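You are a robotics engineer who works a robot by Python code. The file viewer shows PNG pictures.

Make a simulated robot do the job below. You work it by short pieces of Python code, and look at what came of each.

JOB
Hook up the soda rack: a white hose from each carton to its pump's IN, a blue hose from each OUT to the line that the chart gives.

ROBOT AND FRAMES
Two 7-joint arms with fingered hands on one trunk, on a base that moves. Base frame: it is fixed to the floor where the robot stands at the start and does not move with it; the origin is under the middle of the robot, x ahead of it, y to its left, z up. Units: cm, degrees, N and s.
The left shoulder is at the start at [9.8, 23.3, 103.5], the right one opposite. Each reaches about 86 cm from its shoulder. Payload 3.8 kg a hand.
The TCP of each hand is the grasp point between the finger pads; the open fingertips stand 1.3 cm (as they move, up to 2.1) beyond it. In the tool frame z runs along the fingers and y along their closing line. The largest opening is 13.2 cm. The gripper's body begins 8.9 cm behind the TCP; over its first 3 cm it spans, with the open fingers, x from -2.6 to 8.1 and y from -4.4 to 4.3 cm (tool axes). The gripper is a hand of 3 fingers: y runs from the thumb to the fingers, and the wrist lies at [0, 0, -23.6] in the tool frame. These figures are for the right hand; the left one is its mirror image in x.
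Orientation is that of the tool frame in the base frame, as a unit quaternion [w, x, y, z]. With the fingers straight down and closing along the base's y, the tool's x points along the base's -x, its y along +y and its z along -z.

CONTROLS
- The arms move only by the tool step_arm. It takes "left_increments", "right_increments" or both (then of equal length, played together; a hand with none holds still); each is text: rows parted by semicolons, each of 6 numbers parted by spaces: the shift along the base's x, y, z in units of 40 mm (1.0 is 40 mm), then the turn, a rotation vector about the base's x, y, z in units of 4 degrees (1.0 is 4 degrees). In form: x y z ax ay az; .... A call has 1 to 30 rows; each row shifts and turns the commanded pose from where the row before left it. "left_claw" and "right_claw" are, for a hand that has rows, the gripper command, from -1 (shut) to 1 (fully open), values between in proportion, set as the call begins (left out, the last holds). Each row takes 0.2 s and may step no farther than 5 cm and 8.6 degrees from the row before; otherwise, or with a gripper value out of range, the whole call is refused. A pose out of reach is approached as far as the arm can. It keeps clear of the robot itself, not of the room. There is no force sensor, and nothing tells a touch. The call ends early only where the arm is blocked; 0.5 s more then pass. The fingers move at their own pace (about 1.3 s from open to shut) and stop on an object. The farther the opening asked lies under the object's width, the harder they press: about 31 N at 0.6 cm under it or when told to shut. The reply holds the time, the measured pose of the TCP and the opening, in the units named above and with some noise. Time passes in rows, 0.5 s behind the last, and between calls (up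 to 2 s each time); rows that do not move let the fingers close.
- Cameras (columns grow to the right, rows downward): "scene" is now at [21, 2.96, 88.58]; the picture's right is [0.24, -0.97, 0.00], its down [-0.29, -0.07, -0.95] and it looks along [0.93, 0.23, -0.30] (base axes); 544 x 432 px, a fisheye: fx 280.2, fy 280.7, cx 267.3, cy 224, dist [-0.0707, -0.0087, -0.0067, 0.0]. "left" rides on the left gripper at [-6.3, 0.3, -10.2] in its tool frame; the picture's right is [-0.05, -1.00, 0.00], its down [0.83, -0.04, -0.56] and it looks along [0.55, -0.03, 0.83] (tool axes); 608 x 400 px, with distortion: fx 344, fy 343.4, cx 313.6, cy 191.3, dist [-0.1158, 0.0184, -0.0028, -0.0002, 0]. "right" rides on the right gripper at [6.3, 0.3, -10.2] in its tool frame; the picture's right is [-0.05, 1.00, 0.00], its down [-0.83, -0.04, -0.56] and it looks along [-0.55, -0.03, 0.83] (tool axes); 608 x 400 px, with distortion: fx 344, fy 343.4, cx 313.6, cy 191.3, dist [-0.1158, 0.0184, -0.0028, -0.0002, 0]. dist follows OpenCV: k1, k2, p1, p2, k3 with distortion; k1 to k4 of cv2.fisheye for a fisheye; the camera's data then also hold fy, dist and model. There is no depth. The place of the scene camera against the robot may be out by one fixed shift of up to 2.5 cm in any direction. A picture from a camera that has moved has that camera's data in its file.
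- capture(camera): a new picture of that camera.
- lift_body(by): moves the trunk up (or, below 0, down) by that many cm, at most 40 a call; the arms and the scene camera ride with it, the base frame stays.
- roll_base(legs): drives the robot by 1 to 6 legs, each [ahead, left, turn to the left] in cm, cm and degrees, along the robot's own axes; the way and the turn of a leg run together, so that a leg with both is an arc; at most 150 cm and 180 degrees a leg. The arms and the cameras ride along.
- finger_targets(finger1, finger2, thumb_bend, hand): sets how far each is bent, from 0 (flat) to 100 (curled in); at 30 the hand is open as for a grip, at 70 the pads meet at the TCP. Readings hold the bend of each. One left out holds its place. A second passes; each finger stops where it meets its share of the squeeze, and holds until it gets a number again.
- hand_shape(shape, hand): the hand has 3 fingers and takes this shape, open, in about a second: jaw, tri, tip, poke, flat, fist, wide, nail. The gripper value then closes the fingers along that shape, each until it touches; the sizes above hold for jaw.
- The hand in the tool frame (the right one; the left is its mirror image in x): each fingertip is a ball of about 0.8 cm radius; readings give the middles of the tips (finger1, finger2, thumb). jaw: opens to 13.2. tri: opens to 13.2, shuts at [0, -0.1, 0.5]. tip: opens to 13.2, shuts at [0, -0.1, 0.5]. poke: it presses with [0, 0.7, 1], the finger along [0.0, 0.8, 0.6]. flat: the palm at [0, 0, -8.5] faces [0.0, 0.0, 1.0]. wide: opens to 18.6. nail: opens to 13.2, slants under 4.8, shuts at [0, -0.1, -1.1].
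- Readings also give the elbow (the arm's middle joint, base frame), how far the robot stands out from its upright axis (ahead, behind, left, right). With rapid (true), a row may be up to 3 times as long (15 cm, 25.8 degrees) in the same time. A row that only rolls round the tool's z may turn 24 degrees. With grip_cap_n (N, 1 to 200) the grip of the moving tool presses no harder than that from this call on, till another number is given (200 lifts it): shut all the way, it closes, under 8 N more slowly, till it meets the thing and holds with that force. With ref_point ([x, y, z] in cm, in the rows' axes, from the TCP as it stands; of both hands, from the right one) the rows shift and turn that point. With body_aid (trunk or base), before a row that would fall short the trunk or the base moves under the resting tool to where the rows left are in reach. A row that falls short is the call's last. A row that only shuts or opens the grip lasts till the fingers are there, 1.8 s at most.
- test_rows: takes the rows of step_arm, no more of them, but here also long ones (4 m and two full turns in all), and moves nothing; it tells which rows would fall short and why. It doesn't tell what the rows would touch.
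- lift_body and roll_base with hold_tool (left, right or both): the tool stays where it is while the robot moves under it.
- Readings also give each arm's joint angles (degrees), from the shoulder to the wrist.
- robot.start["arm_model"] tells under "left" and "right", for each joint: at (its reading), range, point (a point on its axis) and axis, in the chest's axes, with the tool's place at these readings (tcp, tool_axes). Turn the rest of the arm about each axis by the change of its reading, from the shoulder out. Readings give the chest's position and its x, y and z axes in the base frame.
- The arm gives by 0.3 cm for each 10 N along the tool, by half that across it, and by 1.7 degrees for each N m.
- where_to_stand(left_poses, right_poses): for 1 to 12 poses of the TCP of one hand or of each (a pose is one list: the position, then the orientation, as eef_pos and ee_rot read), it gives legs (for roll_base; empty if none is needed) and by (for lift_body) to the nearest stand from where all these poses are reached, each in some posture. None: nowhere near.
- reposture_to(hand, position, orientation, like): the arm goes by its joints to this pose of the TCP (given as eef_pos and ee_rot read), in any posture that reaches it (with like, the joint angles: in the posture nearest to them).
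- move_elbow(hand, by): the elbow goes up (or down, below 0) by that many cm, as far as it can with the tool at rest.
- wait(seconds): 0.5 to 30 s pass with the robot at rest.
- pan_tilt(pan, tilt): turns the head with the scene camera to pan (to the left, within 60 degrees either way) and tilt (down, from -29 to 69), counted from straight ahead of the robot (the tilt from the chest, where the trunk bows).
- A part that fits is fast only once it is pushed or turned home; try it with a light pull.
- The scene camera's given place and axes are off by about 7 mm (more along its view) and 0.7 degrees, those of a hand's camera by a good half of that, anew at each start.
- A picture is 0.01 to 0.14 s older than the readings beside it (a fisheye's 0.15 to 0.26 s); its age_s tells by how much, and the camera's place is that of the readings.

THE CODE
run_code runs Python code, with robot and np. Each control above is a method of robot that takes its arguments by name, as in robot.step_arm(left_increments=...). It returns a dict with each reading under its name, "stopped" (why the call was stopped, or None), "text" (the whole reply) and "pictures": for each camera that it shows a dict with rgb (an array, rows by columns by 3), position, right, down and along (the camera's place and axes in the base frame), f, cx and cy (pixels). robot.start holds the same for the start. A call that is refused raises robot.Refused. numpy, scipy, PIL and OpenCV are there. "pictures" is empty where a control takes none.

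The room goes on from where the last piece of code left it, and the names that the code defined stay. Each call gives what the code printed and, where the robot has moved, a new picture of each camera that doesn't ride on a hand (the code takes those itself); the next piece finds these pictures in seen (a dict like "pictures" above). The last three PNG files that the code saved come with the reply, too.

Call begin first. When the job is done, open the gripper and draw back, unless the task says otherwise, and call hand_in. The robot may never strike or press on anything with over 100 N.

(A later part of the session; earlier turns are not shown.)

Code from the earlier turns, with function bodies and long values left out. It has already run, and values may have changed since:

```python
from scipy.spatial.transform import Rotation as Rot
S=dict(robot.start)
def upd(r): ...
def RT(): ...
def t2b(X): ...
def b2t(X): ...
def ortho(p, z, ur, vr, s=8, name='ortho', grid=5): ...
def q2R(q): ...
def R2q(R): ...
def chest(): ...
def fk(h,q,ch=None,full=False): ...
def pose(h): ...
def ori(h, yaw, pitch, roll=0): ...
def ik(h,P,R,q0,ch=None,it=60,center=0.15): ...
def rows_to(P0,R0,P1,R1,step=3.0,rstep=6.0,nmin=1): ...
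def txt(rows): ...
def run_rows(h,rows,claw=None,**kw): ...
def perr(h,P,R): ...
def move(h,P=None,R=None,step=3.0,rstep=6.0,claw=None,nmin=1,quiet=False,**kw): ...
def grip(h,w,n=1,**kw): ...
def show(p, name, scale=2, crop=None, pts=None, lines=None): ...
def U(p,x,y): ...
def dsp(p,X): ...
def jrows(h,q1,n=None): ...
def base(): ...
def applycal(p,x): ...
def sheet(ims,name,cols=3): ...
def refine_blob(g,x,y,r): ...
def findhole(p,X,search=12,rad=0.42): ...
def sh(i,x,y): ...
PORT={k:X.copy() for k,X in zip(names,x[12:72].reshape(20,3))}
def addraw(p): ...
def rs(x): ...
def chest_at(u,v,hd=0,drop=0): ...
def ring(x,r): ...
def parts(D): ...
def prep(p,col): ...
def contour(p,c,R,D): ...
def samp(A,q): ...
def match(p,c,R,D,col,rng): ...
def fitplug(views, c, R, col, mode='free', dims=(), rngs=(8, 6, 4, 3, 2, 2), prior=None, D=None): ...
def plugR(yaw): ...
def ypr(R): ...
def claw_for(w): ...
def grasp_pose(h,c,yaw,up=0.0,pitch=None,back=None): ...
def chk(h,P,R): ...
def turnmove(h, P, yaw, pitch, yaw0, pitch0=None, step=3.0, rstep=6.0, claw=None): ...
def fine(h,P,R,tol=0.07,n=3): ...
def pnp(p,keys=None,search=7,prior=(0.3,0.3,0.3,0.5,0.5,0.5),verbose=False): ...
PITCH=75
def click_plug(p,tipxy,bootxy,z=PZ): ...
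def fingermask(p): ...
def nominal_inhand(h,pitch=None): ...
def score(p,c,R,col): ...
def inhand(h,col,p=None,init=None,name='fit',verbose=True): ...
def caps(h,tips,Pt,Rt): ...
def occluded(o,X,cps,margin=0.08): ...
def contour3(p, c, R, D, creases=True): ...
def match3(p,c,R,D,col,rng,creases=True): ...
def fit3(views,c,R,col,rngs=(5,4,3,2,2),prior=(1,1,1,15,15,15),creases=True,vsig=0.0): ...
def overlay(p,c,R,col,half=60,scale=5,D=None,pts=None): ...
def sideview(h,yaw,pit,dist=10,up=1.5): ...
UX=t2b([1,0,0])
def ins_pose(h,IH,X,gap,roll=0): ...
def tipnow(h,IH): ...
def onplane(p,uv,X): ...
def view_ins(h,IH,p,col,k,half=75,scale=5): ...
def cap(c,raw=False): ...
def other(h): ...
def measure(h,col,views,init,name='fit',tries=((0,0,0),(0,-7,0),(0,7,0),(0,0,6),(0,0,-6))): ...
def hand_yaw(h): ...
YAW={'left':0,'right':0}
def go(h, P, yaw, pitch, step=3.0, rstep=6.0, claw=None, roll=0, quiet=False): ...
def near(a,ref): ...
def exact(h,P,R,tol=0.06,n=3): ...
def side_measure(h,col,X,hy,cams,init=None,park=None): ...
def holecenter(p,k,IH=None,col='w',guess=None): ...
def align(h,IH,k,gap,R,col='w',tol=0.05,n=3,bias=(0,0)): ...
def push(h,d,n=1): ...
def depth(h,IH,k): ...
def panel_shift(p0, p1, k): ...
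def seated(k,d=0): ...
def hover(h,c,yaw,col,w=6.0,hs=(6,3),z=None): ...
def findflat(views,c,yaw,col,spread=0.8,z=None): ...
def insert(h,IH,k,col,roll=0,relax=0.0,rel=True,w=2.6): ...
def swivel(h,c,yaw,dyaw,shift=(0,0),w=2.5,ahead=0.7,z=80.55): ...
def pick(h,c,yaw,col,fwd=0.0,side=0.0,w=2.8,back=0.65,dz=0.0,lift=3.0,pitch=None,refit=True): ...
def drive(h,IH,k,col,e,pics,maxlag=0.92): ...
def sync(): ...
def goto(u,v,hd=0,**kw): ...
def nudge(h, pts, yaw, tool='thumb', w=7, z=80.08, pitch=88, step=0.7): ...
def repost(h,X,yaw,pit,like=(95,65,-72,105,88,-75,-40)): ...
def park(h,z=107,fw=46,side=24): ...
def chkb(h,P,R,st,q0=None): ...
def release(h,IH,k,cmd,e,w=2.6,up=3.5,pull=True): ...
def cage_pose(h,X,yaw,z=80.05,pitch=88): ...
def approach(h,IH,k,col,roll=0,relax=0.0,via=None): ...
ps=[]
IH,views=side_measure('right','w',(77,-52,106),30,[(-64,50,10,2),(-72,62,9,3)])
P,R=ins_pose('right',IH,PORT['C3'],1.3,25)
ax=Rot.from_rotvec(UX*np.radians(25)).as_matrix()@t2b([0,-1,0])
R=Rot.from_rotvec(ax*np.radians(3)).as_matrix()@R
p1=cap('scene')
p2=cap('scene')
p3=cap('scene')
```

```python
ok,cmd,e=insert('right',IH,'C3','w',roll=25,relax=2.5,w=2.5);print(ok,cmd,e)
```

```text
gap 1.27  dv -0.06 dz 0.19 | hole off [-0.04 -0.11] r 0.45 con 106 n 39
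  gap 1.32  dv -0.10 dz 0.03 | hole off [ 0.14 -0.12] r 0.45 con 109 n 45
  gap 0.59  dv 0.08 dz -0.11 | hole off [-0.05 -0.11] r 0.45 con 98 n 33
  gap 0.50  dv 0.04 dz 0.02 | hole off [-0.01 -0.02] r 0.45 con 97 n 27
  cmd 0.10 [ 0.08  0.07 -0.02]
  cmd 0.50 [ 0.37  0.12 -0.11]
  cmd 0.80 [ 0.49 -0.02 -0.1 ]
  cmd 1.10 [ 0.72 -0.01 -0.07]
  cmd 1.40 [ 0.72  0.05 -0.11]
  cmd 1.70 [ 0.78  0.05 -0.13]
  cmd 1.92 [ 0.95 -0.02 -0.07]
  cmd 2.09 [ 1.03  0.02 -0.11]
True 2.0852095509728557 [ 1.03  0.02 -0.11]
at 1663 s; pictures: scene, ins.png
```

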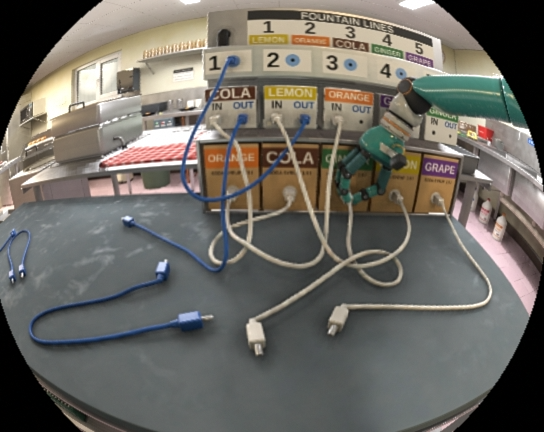

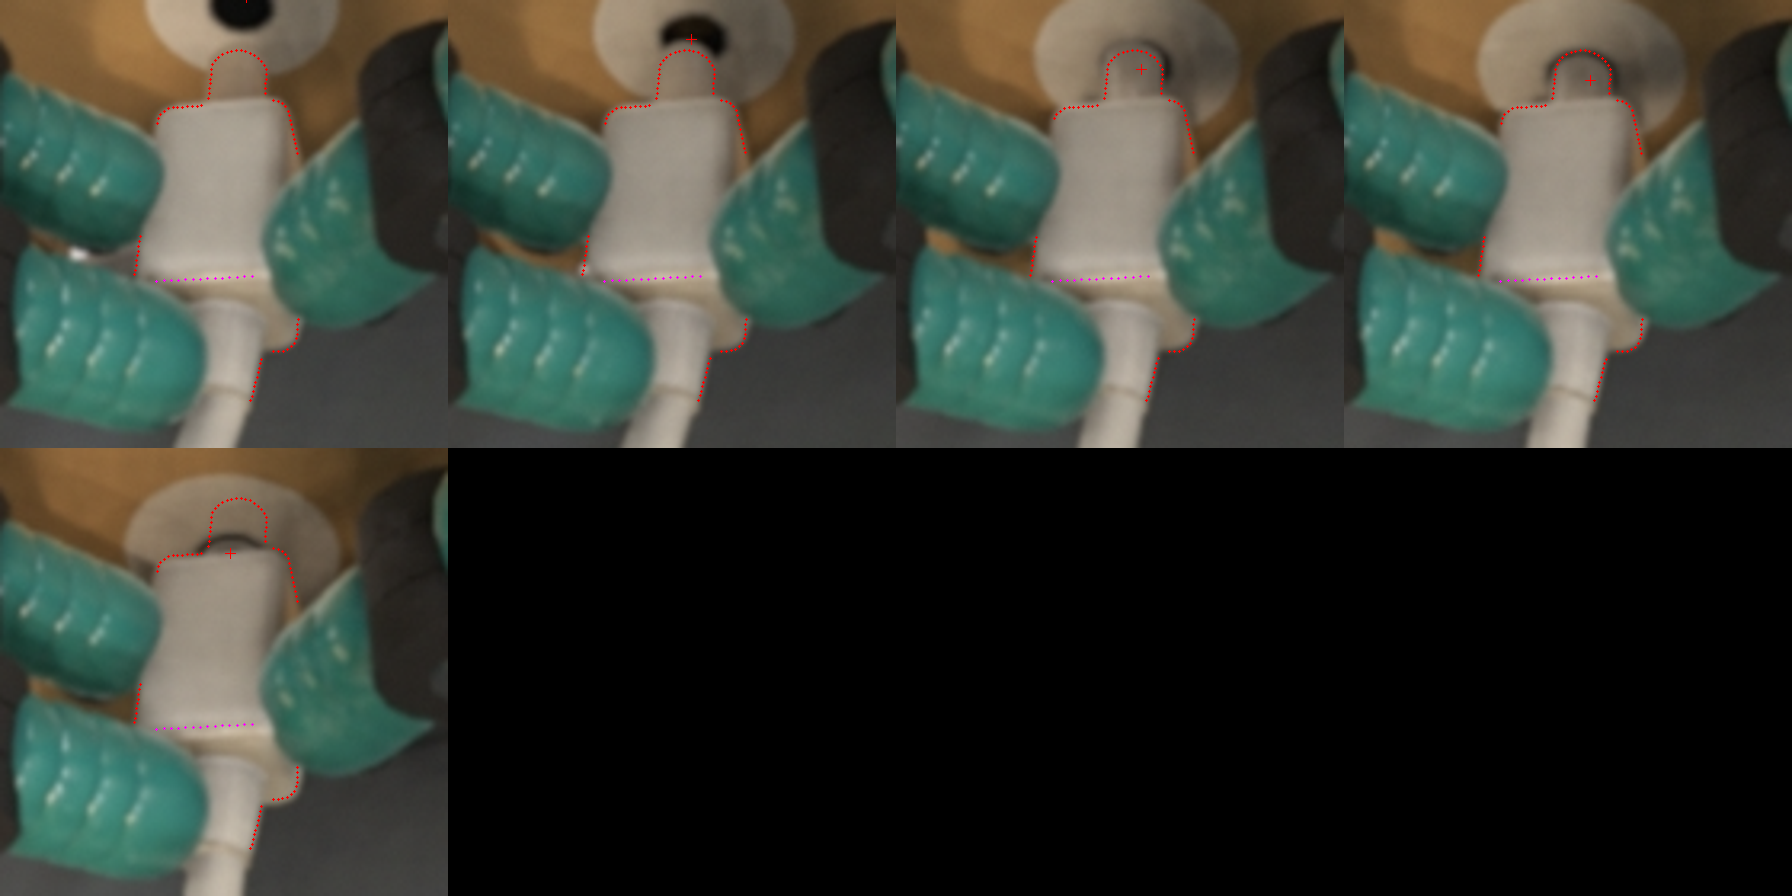

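```python
h='right';k='C3'
def more(h,IH,k,cmd,e,col,maxlag=1.4,maxcmd=2.6):
    pics=[cap(h)]
    while True:
        lag=cmd-e[0]
        if lag>maxlag or cmd>maxcmd or (e[0]>1.28 and lag>0.68): break
        push(h,[0.18,0,0]);cmd+=0.18
        p,e=depth(h,IH,k);print('  cmd %.2f'%cmd,e);pics.append(p)
    sheet([view_ins(h,IH,p,col,k,70,3.2) for p in pics[-4:]],'ins',4)
    return cmd,e
cmd,e=more(h,IH,k,cmd,e,'w')
```

```text
cmd 2.27 [ 1.43  0.01 -0.08]
at 1663 s; pictures: scene, ins.png
```

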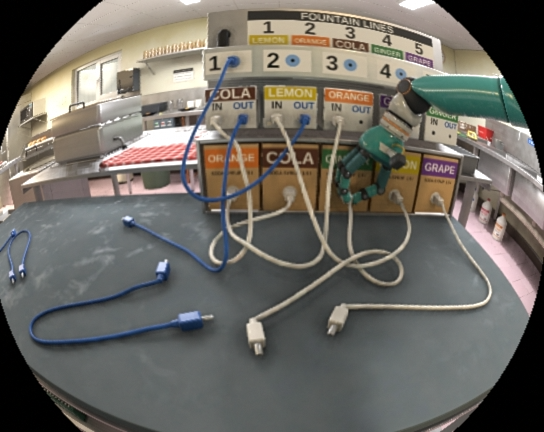

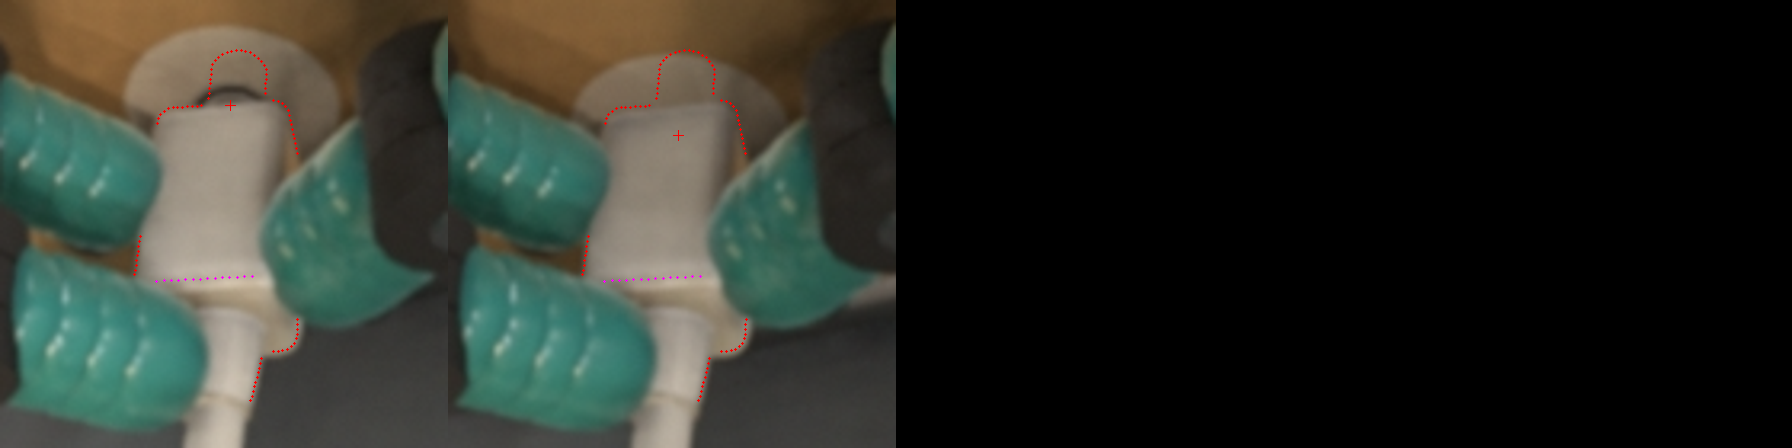

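```python
push(h,[0.12,0,0]);cmd+=0.12;p,e=depth(h,IH,k);print(cmd,e)
pa,pb=release(h,IH,k,cmd,e,2.5)
P,R=pose(h);move(h,t2b([82,-55,98]),R,step=1.2,quiet=True)
go(h,t2b([60,-47,97]),0,80,claw=1,quiet=True);upd(robot.wait(seconds=0.5));p=cap(h)
sheet([overlay(q,*seated(k),'w',70,3.2) for q in(pa,pb)],'ins',2)
show(p,'l',2.2);ortho(p,79.9,(50,95),(-75,-20),16,'o')
```

```text
2.385209550972856 [ 1.43  0.   -0.07]
  after light pull [1.37 0.02 0.04]
at 1673 s; pictures: scene, ins.png, l.png, o.png
```

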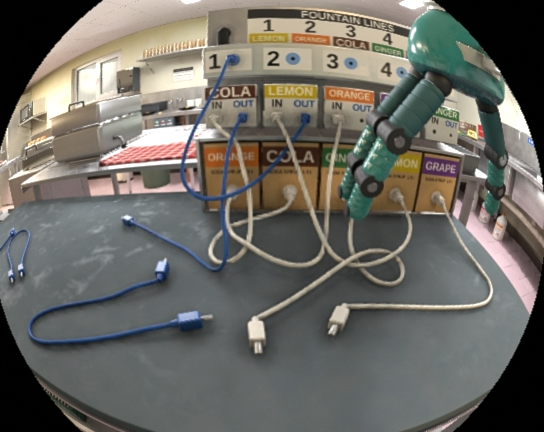

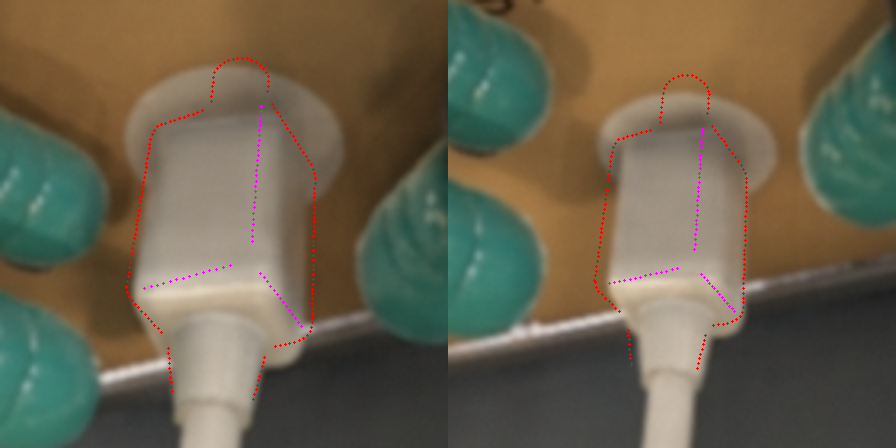

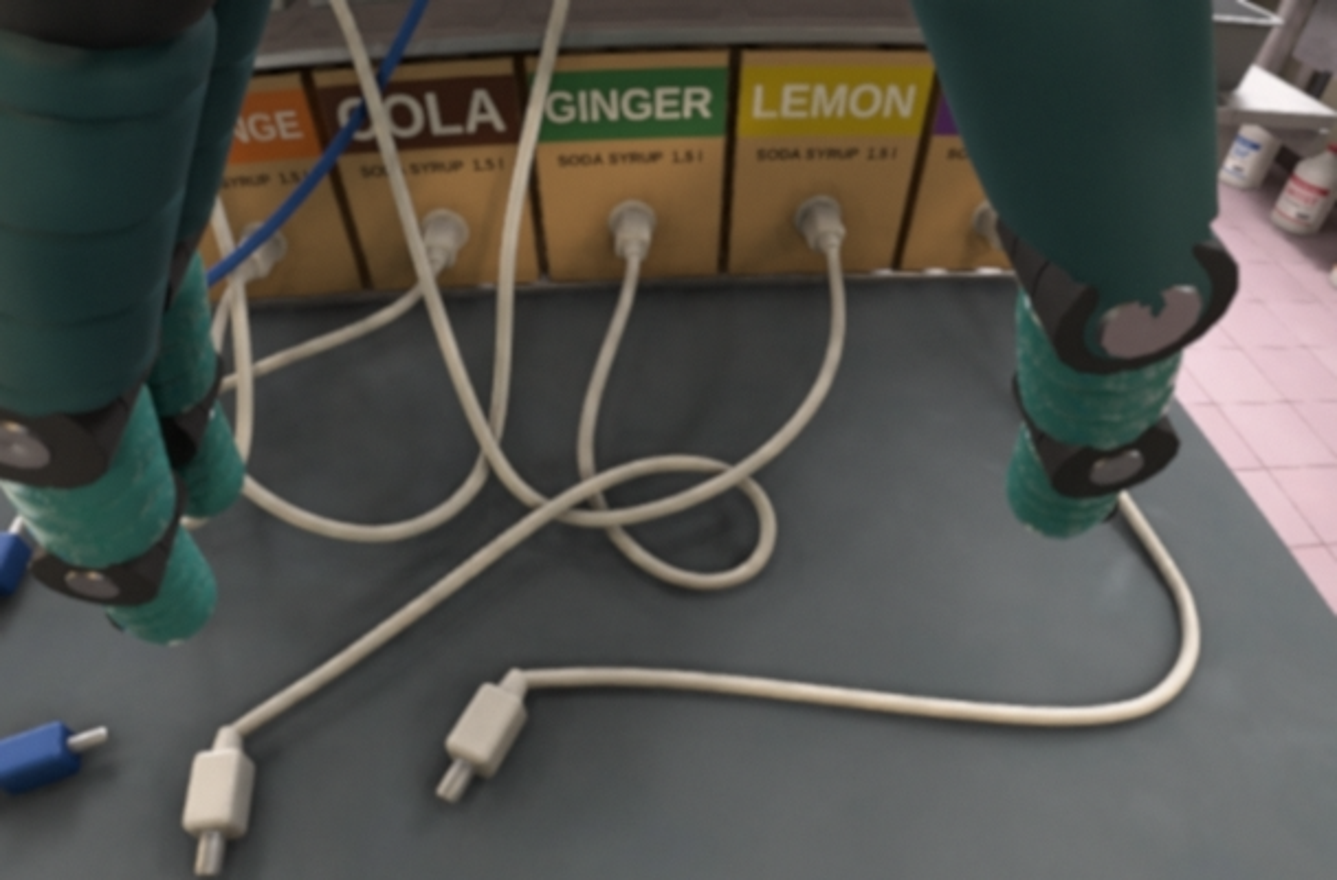

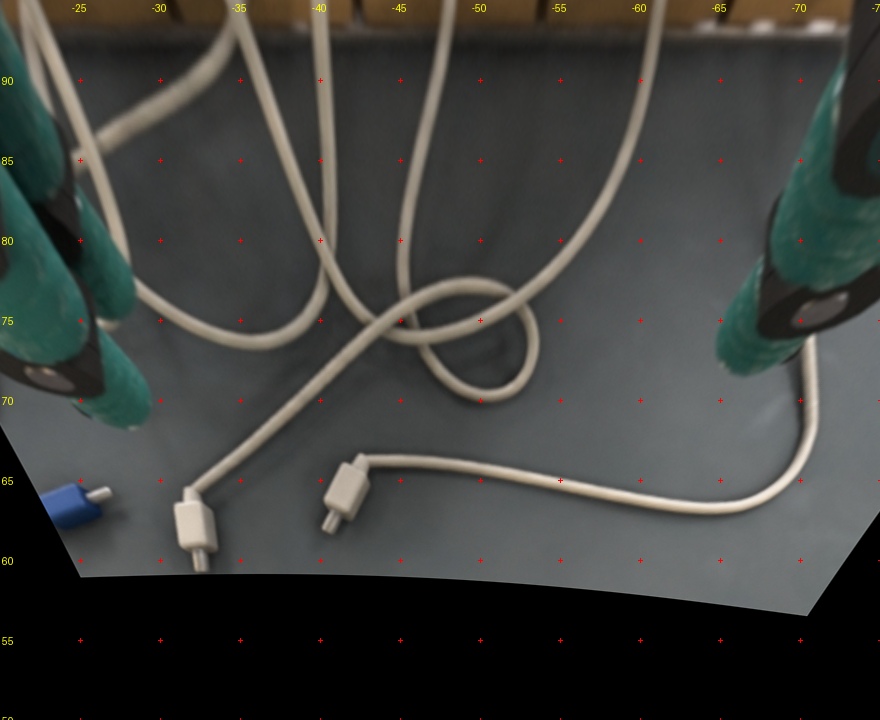

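```python
c,yaw=click_plug(p,(447,800),(520,672));c3,y3=click_plug(p,(207,874),(230,730))
park('right');goto(14,-52,5)
for up in (6,3,0): print(chk('left',*grasp_pose('left',c,yaw,up)))
go('left',t2b([60,-40,98]),80,PITCH,quiet=True)
c,Rp,yaw=hover('left',c,yaw,'w');print(b2t(c),yaw)
```

```text
click [ 64.16 -41.69  80.  ] 155.0 len 5.28
click [ 62.  -32.3  80. ] -172.2 len 5.16
base [ 13.94 -52.36   5.1 ] None
(array([ 89.,  20., -77.,  51.,  91., -96., 108.]), 0.0, 19)
(array([ 86.,  18., -75.,  48.,  87., -94., 106.]), 0.0, 21)
(array([ 84.,  15., -74.,  43.,  84., -93., 104.]), 0.0, 22)
  view [ 64.12 -41.72  80.  ] [152.64  -0.06  -2.92] sc 0.93
  view [ 64.06 -41.7   80.  ] [152.65  -0.    -1.78] sc 0.90
q [87.0, 18.1, -77.6, 47.2, 89.2, -93.2, 106.3]
[ 64.09 -41.71  80.  ] 152.64726576925682
at 1686 s; pictures: scene, fit.png
```

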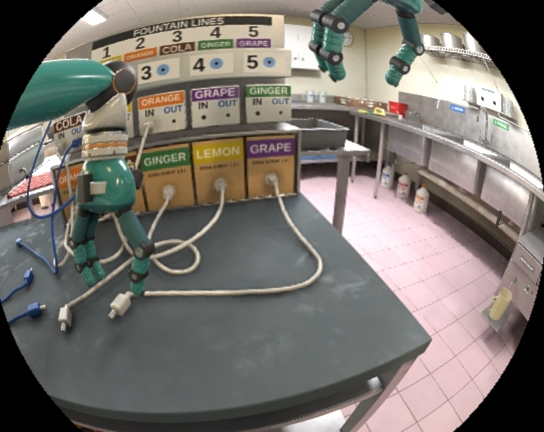

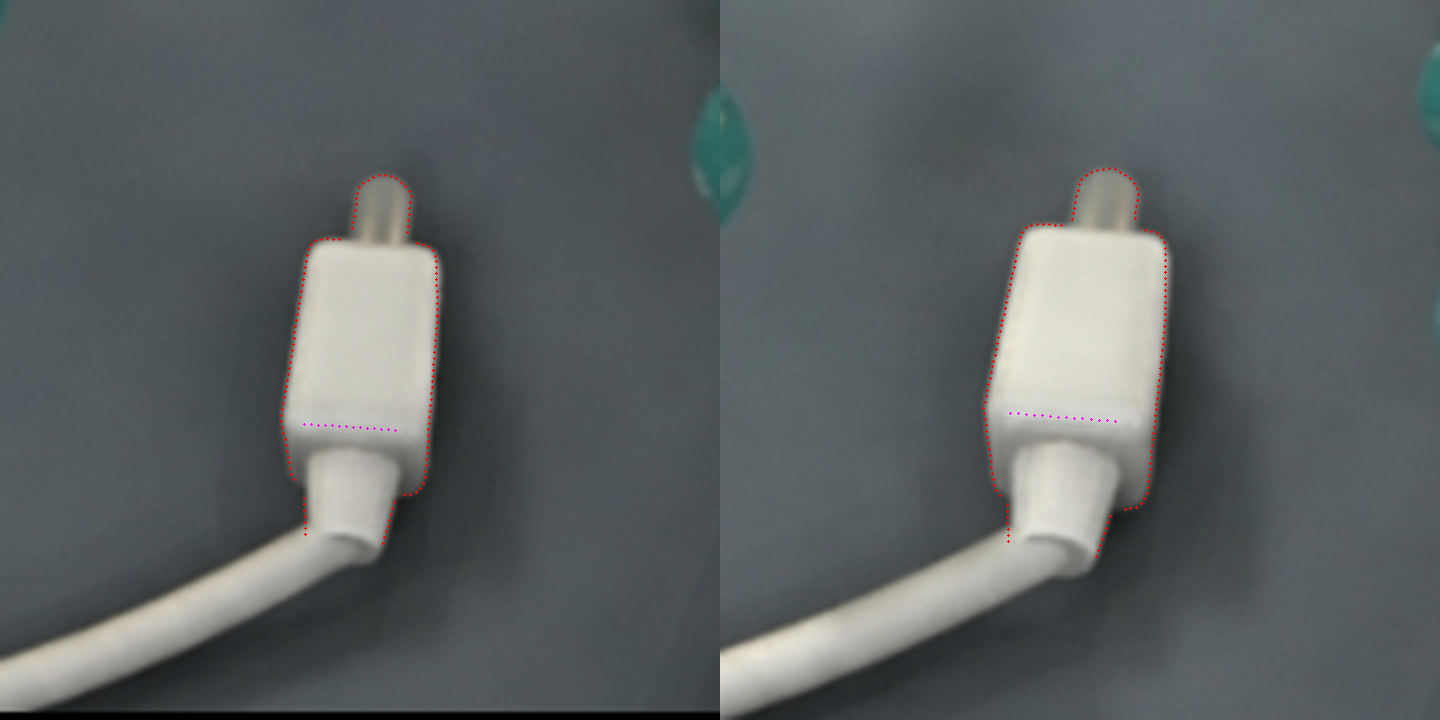

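```python
vs=pick('left',c,yaw,'w')
assert 1.0<S['left_gripper_width']<1.45
go('left',t2b([65,-46,91]),100,PITCH,step=1.2,quiet=True)
go('left',t2b([70,-52,98]),30,PITCH,step=1.2,quiet=True)
go('left',t2b([76,-56,102]),-20,PITCH,step=1.2,quiet=True)
goto(19.3,-64,-22,hold_tool='left');assert abs(base()[2]+22)<2
IH,views=side_measure('left','w',(78,-57,102),-30,[(64,50,10,2),(72,62,9,3)])
park('right')
```

```text
view [ 64.11 -41.79  79.96] [153.02   0.15   0.1 ] sc 0.83
  correction (fwd,left,up) [-0.13  0.05 -0.01] yaw 0.4
  view [ 64.1  -41.73  80.05] [152.36   0.04  -2.62] sc 0.84
  correction (fwd,left,up) [ 0.12  0.01 -0.11] yaw -0.7
  view [ 64.2  -41.7   79.97] [153.02   0.18   0.19] sc 0.83
  correction (fwd,left,up) [-0.14 -0.07  0.02] yaw 0.7
closed [[-1.22, 1.25, 0.36], [1.19, 1.45, 0.51], [0.07, -1.32, 0.27]] 1.31
base [ 19.18 -63.76 -22.4 ] None
  sc 0.66 c [ 0.62 -0.1   0.79] tip [ 3.25 -0.45  1.65] ypr [ 7.06  3.08 -2.56] off 0.04
  sc 0.66 c [ 0.6  -0.09  0.73] tip [ 3.26 -0.34  1.56] ypr [ 5.25  2.32 -6.11] off 0.03
  sc 0.64 c [ 0.6  -0.09  0.72] tip [ 3.26 -0.33  1.55] ypr [ 5.07  2.26 -6.33] off 0.03
at 1720 s; pictures: scene, pick.png, fit.png
```

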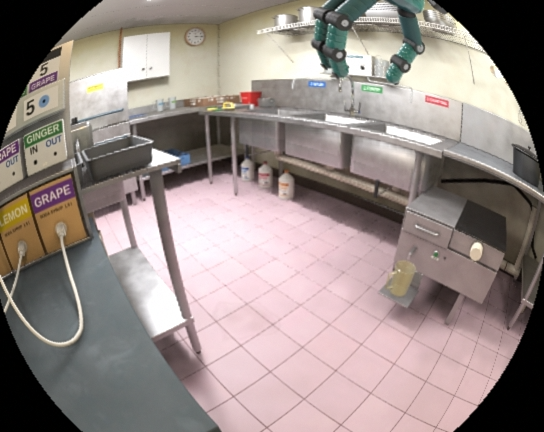

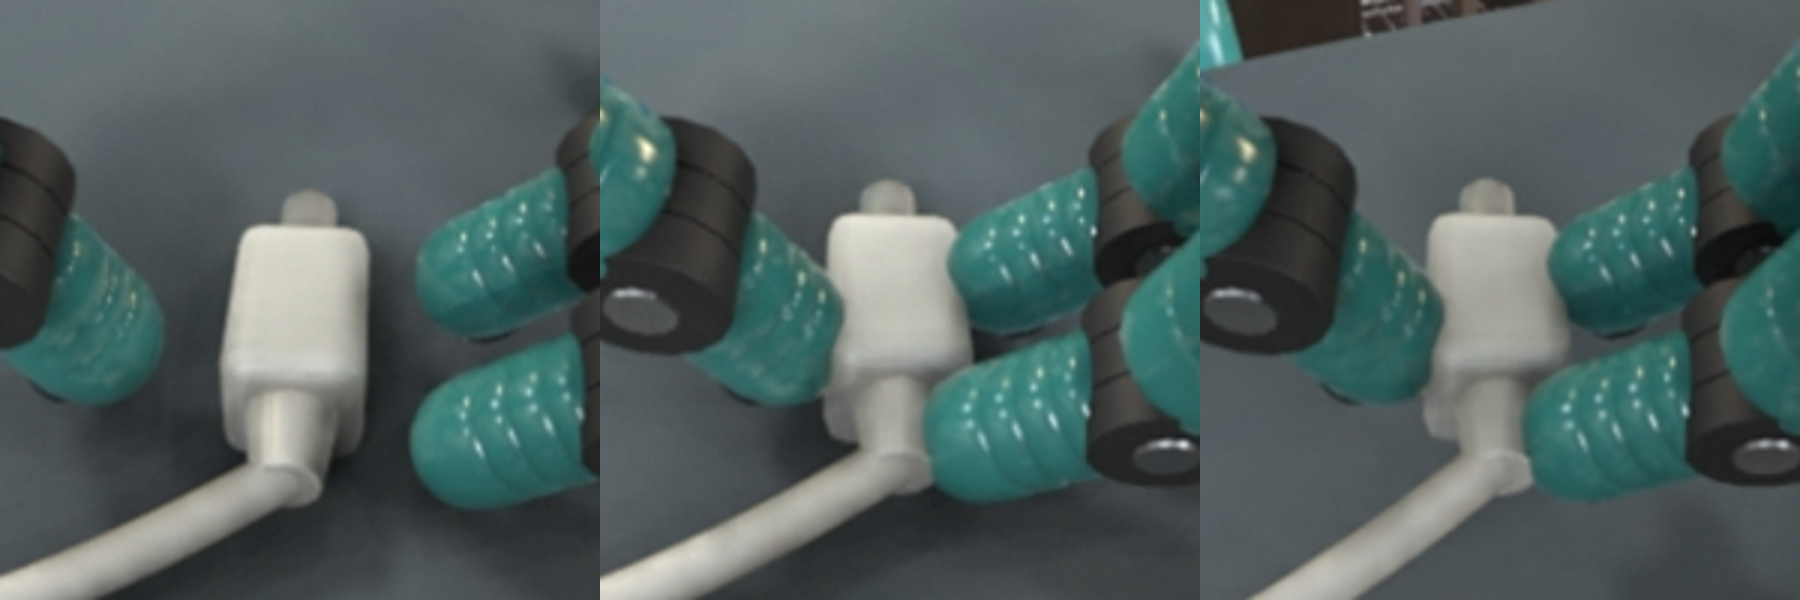

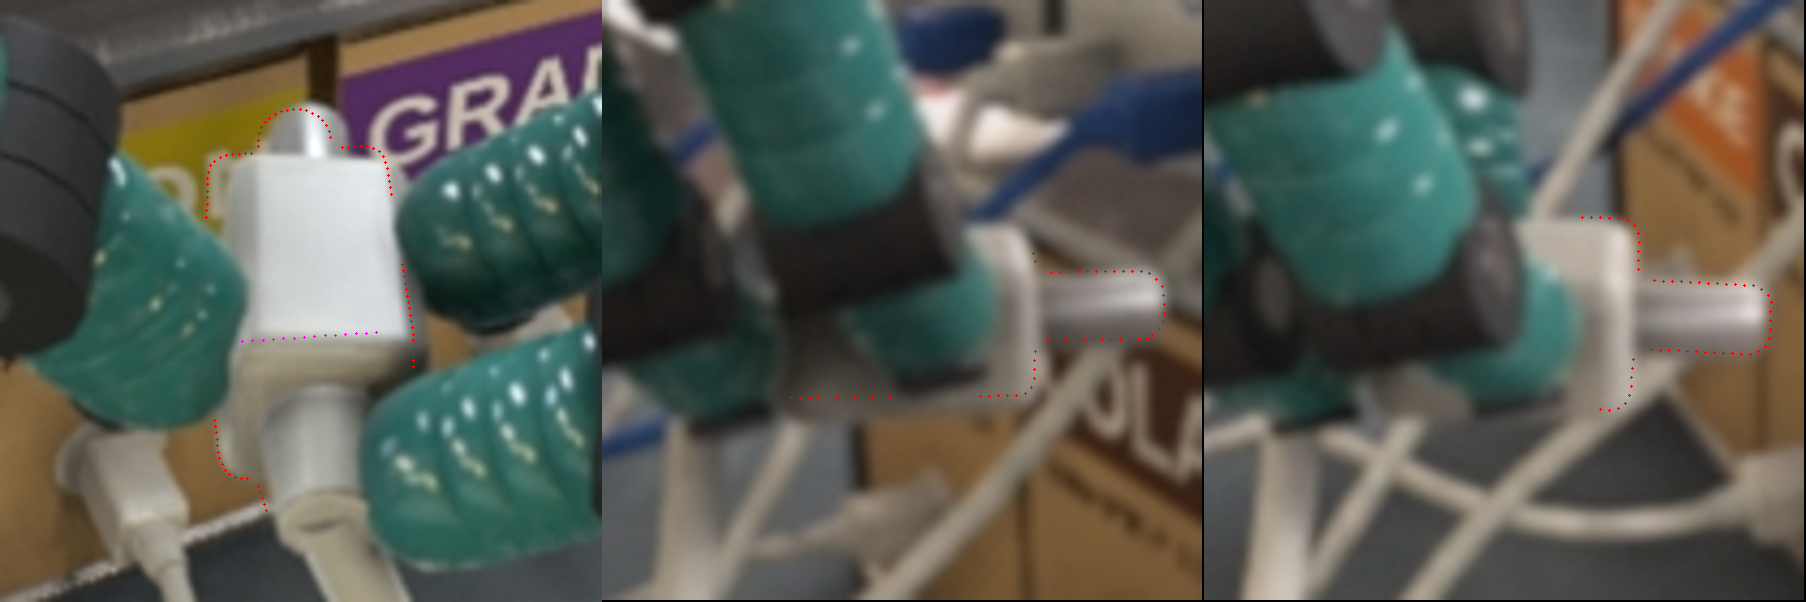

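```python
def ihinit(h,c,y,p,r):
    return (np.array(c),ori(h,0,PITCH).T@plugR(0)@Rot.from_euler('ZYX',[y,p,r],degrees=True).as_matrix())
print(ypr(ori('left',0,PITCH)@ihinit('left',[0,0,0],6,2,5)[1]))
IH=measure('left','w',views,ihinit('left',[0.72,0.1,1.0],5,1,5),tries=((0,0,0),(0,-3,0),(0,3,0),(0,0,3),(0,0,-3)))
```

```text
[6. 2. 5.]
  sc 0.63 c [ 0.61 -0.02  0.78] tip [ 3.27 -0.33  1.59] ypr [6.48 1.86 5.28] off 0.04
  sc 0.60 c [0.55 0.01 0.7 ] tip [ 3.21 -0.04  1.57] ypr [ 1.14  3.19 -3.86] off 0.04
  sc 0.57 c [0.63 0.12 0.72] tip [ 3.32 -0.02  1.49] ypr [ 2.97  0.92 11.94] off 0.06
at 1720 s; pictures: fit.png
```

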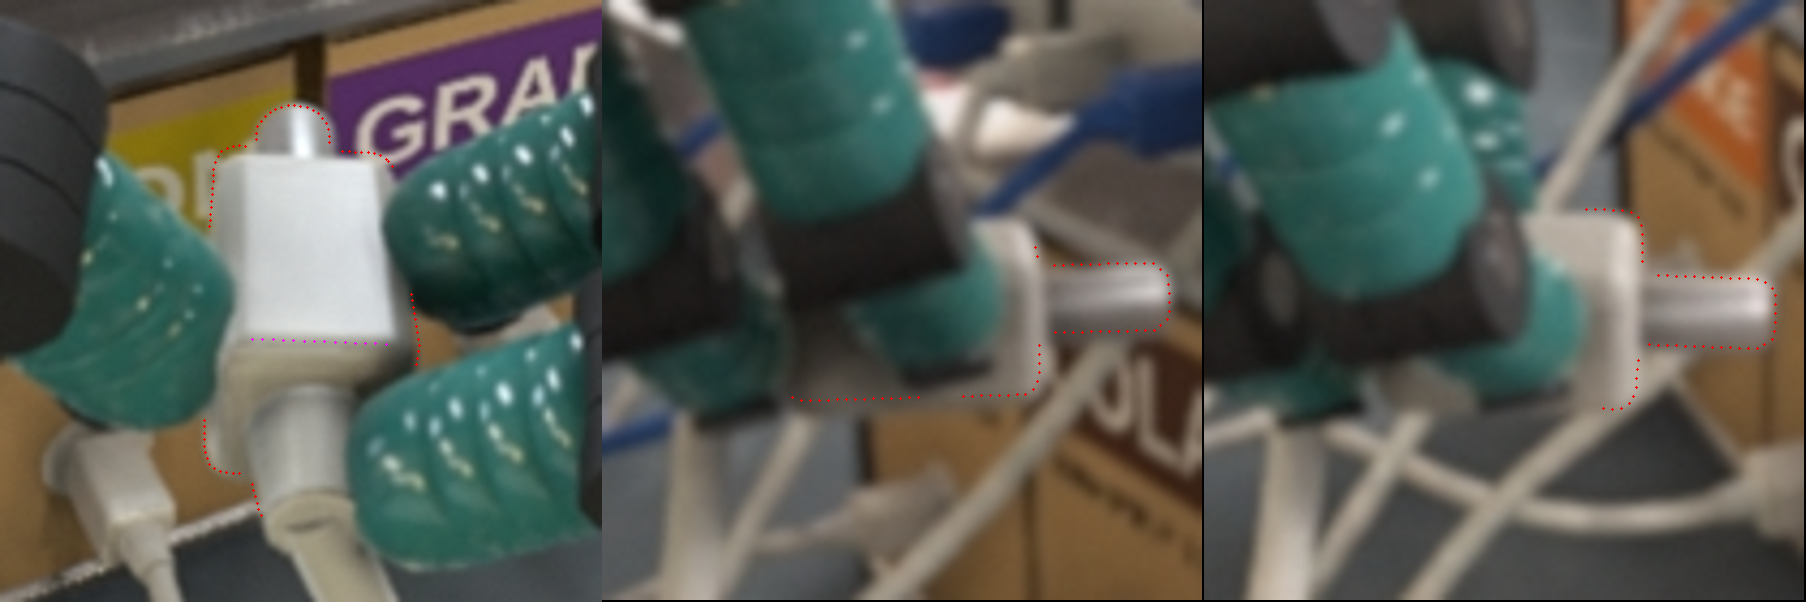

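```python
IH,views=side_measure('left','w',(72,-58,106),-12,[(82,55,10,2.5),(92,64,9,3.5)],init=ihinit('left',[0.68,0.03,0.92],6,-1,5))
park('right')
```

```text
reach [ 114.    0.  -55.   15.  103.  -94. -162.] 0.45 10
  sc 0.74 c [0.54 0.01 0.79] tip [ 3.24 -0.31  1.45] ypr [ 6.59 -1.21  8.31] off 0.03
  sc 0.74 c [0.54 0.01 0.78] tip [ 3.24 -0.31  1.45] ypr [ 6.51 -1.12  8.17] off 0.03
  sc 0.73 c [0.54 0.01 0.79] tip [ 3.24 -0.32  1.44] ypr [ 6.68 -1.31  8.39] off 0.03
at 1735 s; pictures: scene, fit.png
```

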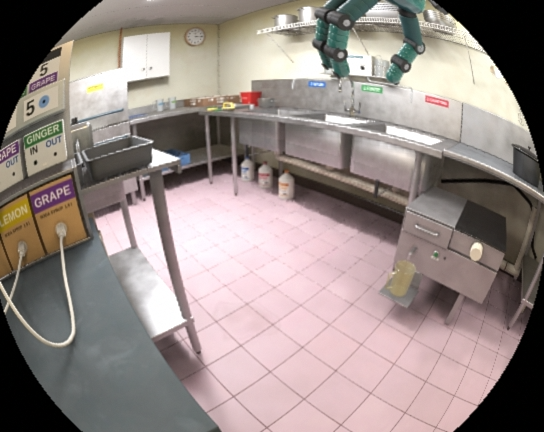

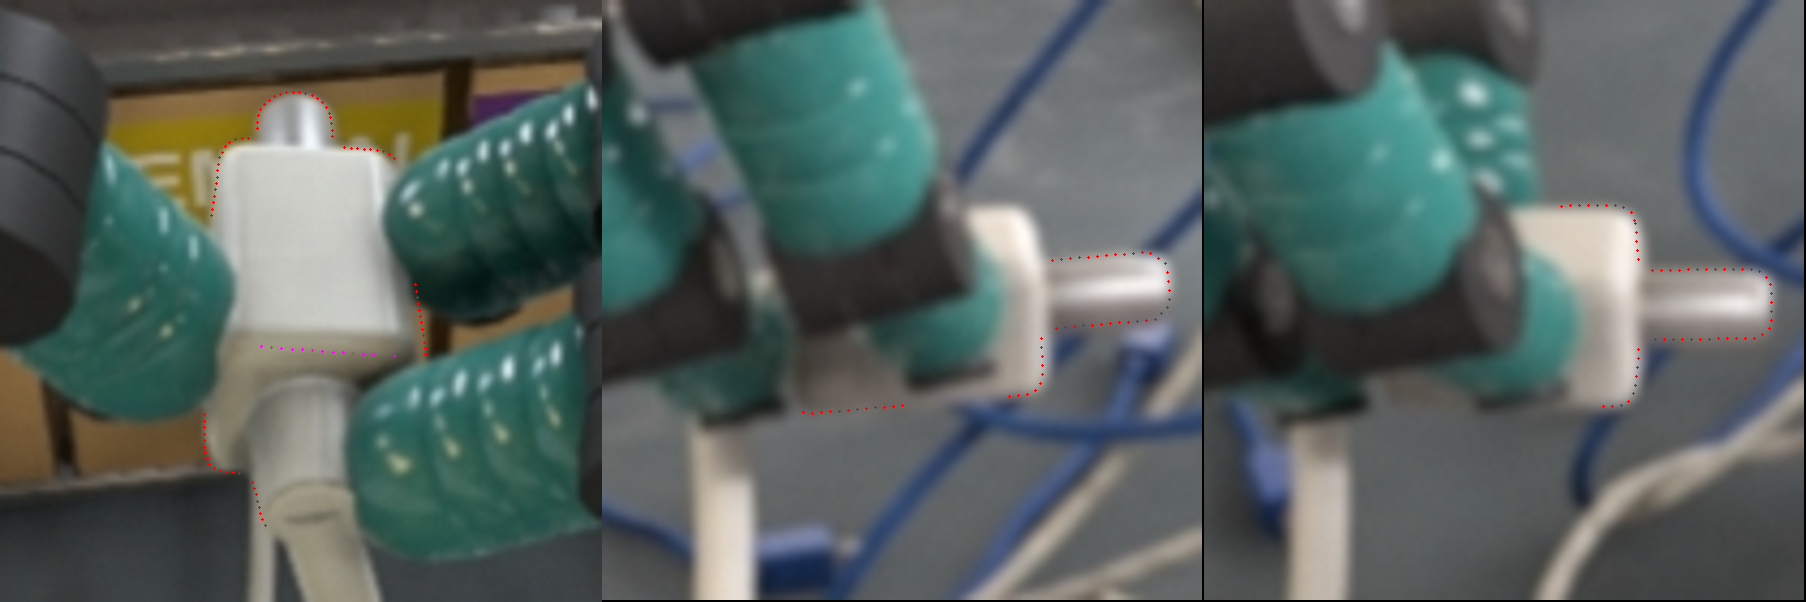

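```python
upd(robot.pan_tilt(pan=30,tilt=22))
go('left',t2b([82,-57,102]),-8,PITCH,step=1.2,quiet=True)
goto(19.3,-68,-22,hold_tool='left')
P,R=ins_pose('left',IH,PORT['I4'],1.3,0);print(b2t(P),chk('left',P,R),chk('left',P+3.3*UX,R))
ok,cmd,e=insert('left',IH,'I4','w');print(ok,cmd,e)
```

```text
base [ 19.7  -67.85 -22.3 ] None
[ 89.81 -56.55  99.06] (array([ 88.,  66., -73.,  72.,  87., -78., -49.]), 0.0, 37) (array([ 88.,  61., -73.,  59.,  87., -79., -57.]), 0.0, 36)
  gap 1.46  dv -0.01 dz 0.07 | hole off [-0.03  0.03] r 0.46 con 105 n 41
  gap 0.53  dv 0.05 dz -0.06 | hole off [0.07 0.03] r 0.45 con 87 n 26
  gap 0.54  dv 0.02 dz 0.07 | hole off [ 0.02 -0.01] r 0.46 con 86 n 22
  gap 0.59  dv -0.06 dz 0.04 | hole off [ 0.05 -0.06] r 0.45 con 85 n 25
  gap 0.60  dv -0.06 dz 0.02 | hole off [ 0.05 -0.06] r 0.45 con 85 n 25
  cmd 0.10 [-0.13 -0.06 -0.19]
  cmd 0.50 [-0.14 -0.09 -0.09]
  cmd 0.65 [-0.03 -0.1  -0.09]
NOT ENTERED
False 0.65 [-0.03 -0.1  -0.09]
at 1747 s; pictures: scene, ins.png
```

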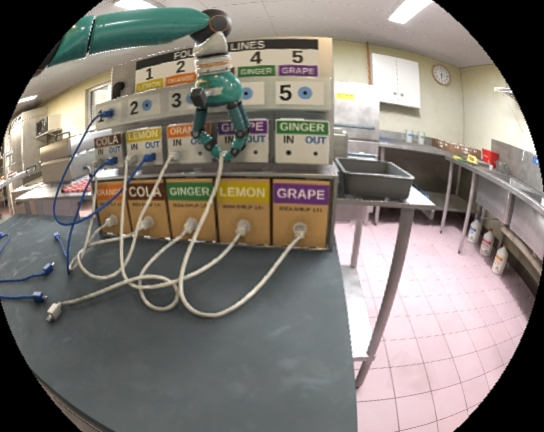

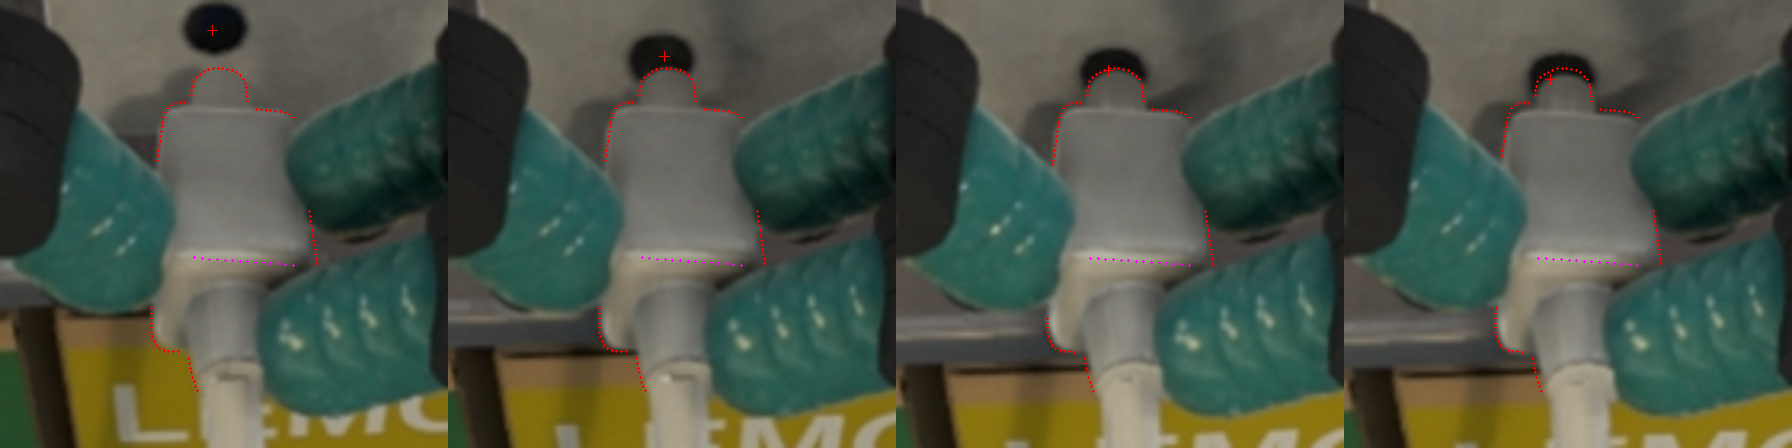

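```python
IH=(IH[0]+0.24*np.array([0.53,-0.02,0.85])+np.array([-0.02,0.02,0.02]),IH[1])
ok,cmd,e=insert('left',IH,'I4','w');print(ok,cmd,e)
```

```text
gap 1.14  dv 0.09 dz 0.09 | hole off [0.07 0.05] r 0.45 con 107 n 34
  gap 1.35  dv -0.06 dz 0.02 | hole off [-0.03  0.07] r 0.45 con 108 n 40
  gap 0.60  dv -0.02 dz 0.07 | hole off [ 0.   -0.08] r 0.46 con 89 n 24
  gap 0.61  dv -0.00 dz 0.08 | hole off [ 0.   -0.08] r 0.46 con 87 n 23
  gap 0.55  dv 0.01 dz -0.08 | hole off [ 0.07 -0.04] r 0.45 con 86 n 28
  gap 0.57  dv -0.01 dz 0.00 | hole off [0.02 0.12] r 0.46 con 89 n 26
  cmd 0.10 [ 0.05 -0.05 -0.01]
  cmd 0.50 [ 0.33 -0.02 -0.04]
  cmd 0.80 [ 0.6  -0.02 -0.05]
  cmd 1.10 [ 0.8  -0.04 -0.1 ]
  cmd 1.40 [0.86 0.05 0.11]
  cmd 1.70 [ 1.29  0.08 -0.02]
  cmd 2.00 [ 1.45  0.07 -0.08]
  cmd 2.30 [ 1.46  0.   -0.09]
  after light pull [ 1.32  0.06 -0.02]
True 2.3 [ 1.46  0.   -0.09]
at 1760 s; pictures: scene, ins.png
```

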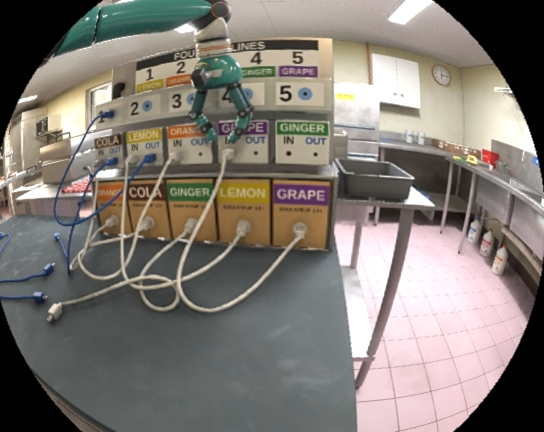

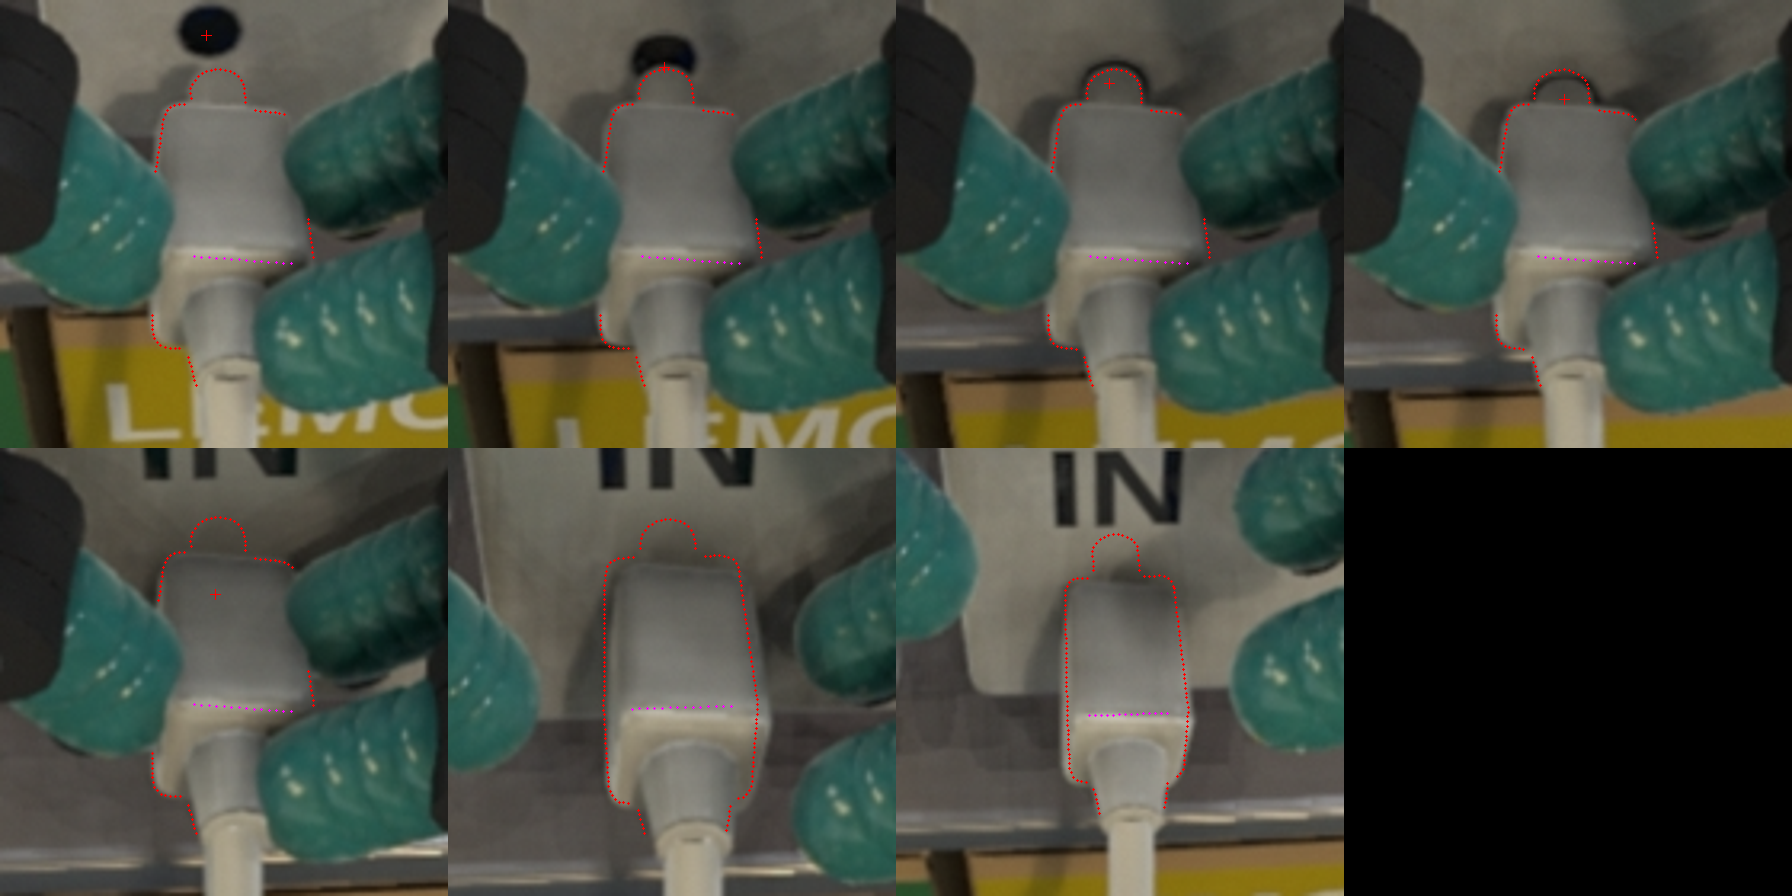

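```python
go('left',t2b([76,-55,110]),0,PITCH,step=2,quiet=True)
park('left');goto(16,-44,8)
upd(robot.pan_tilt(pan=-12,tilt=26));p=cap('scene');show(p,'s',3,(120,60,480,400))
c=c3.copy();yaw=188
for up in (6,3,0): print(chk('left',*grasp_pose('left',c,yaw,up)))
go('left',t2b([58,-31,100]),90,PITCH,quiet=True)
go('left',t2b([59,-32,94]),170,PITCH,quiet=True)
c,Rp,yaw=hover('left',c,yaw,'w',w=4.5);print(b2t(c),yaw)
```

```text
base [ 16.13 -44.79   8.3 ] None
(array([  83.,   28.,  -69.,   67.,   91.,  -95., -172.]), 13.19, 0)
(array([  82.,   27.,  -72.,   64.,   91.,  -91., -172.]), 13.67, 0)
(array([  80.,   25.,  -75.,   61.,   90.,  -88., -172.]), 14.23, 0)
  view [ 62.03 -32.28  80.  ] [-172.93   -0.01   -2.83] sc 0.93
  view [ 62.   -32.17  80.  ] [-173.      0.11   -2.51] sc 0.84
q [86.9, 27.8, -82.0, 64.0, 99.3, -85.7, 142.0]
[ 62.01 -32.23  80.  ] 187.03379728944066
at 1779 s; pictures: scene, s.png, fit.png
```

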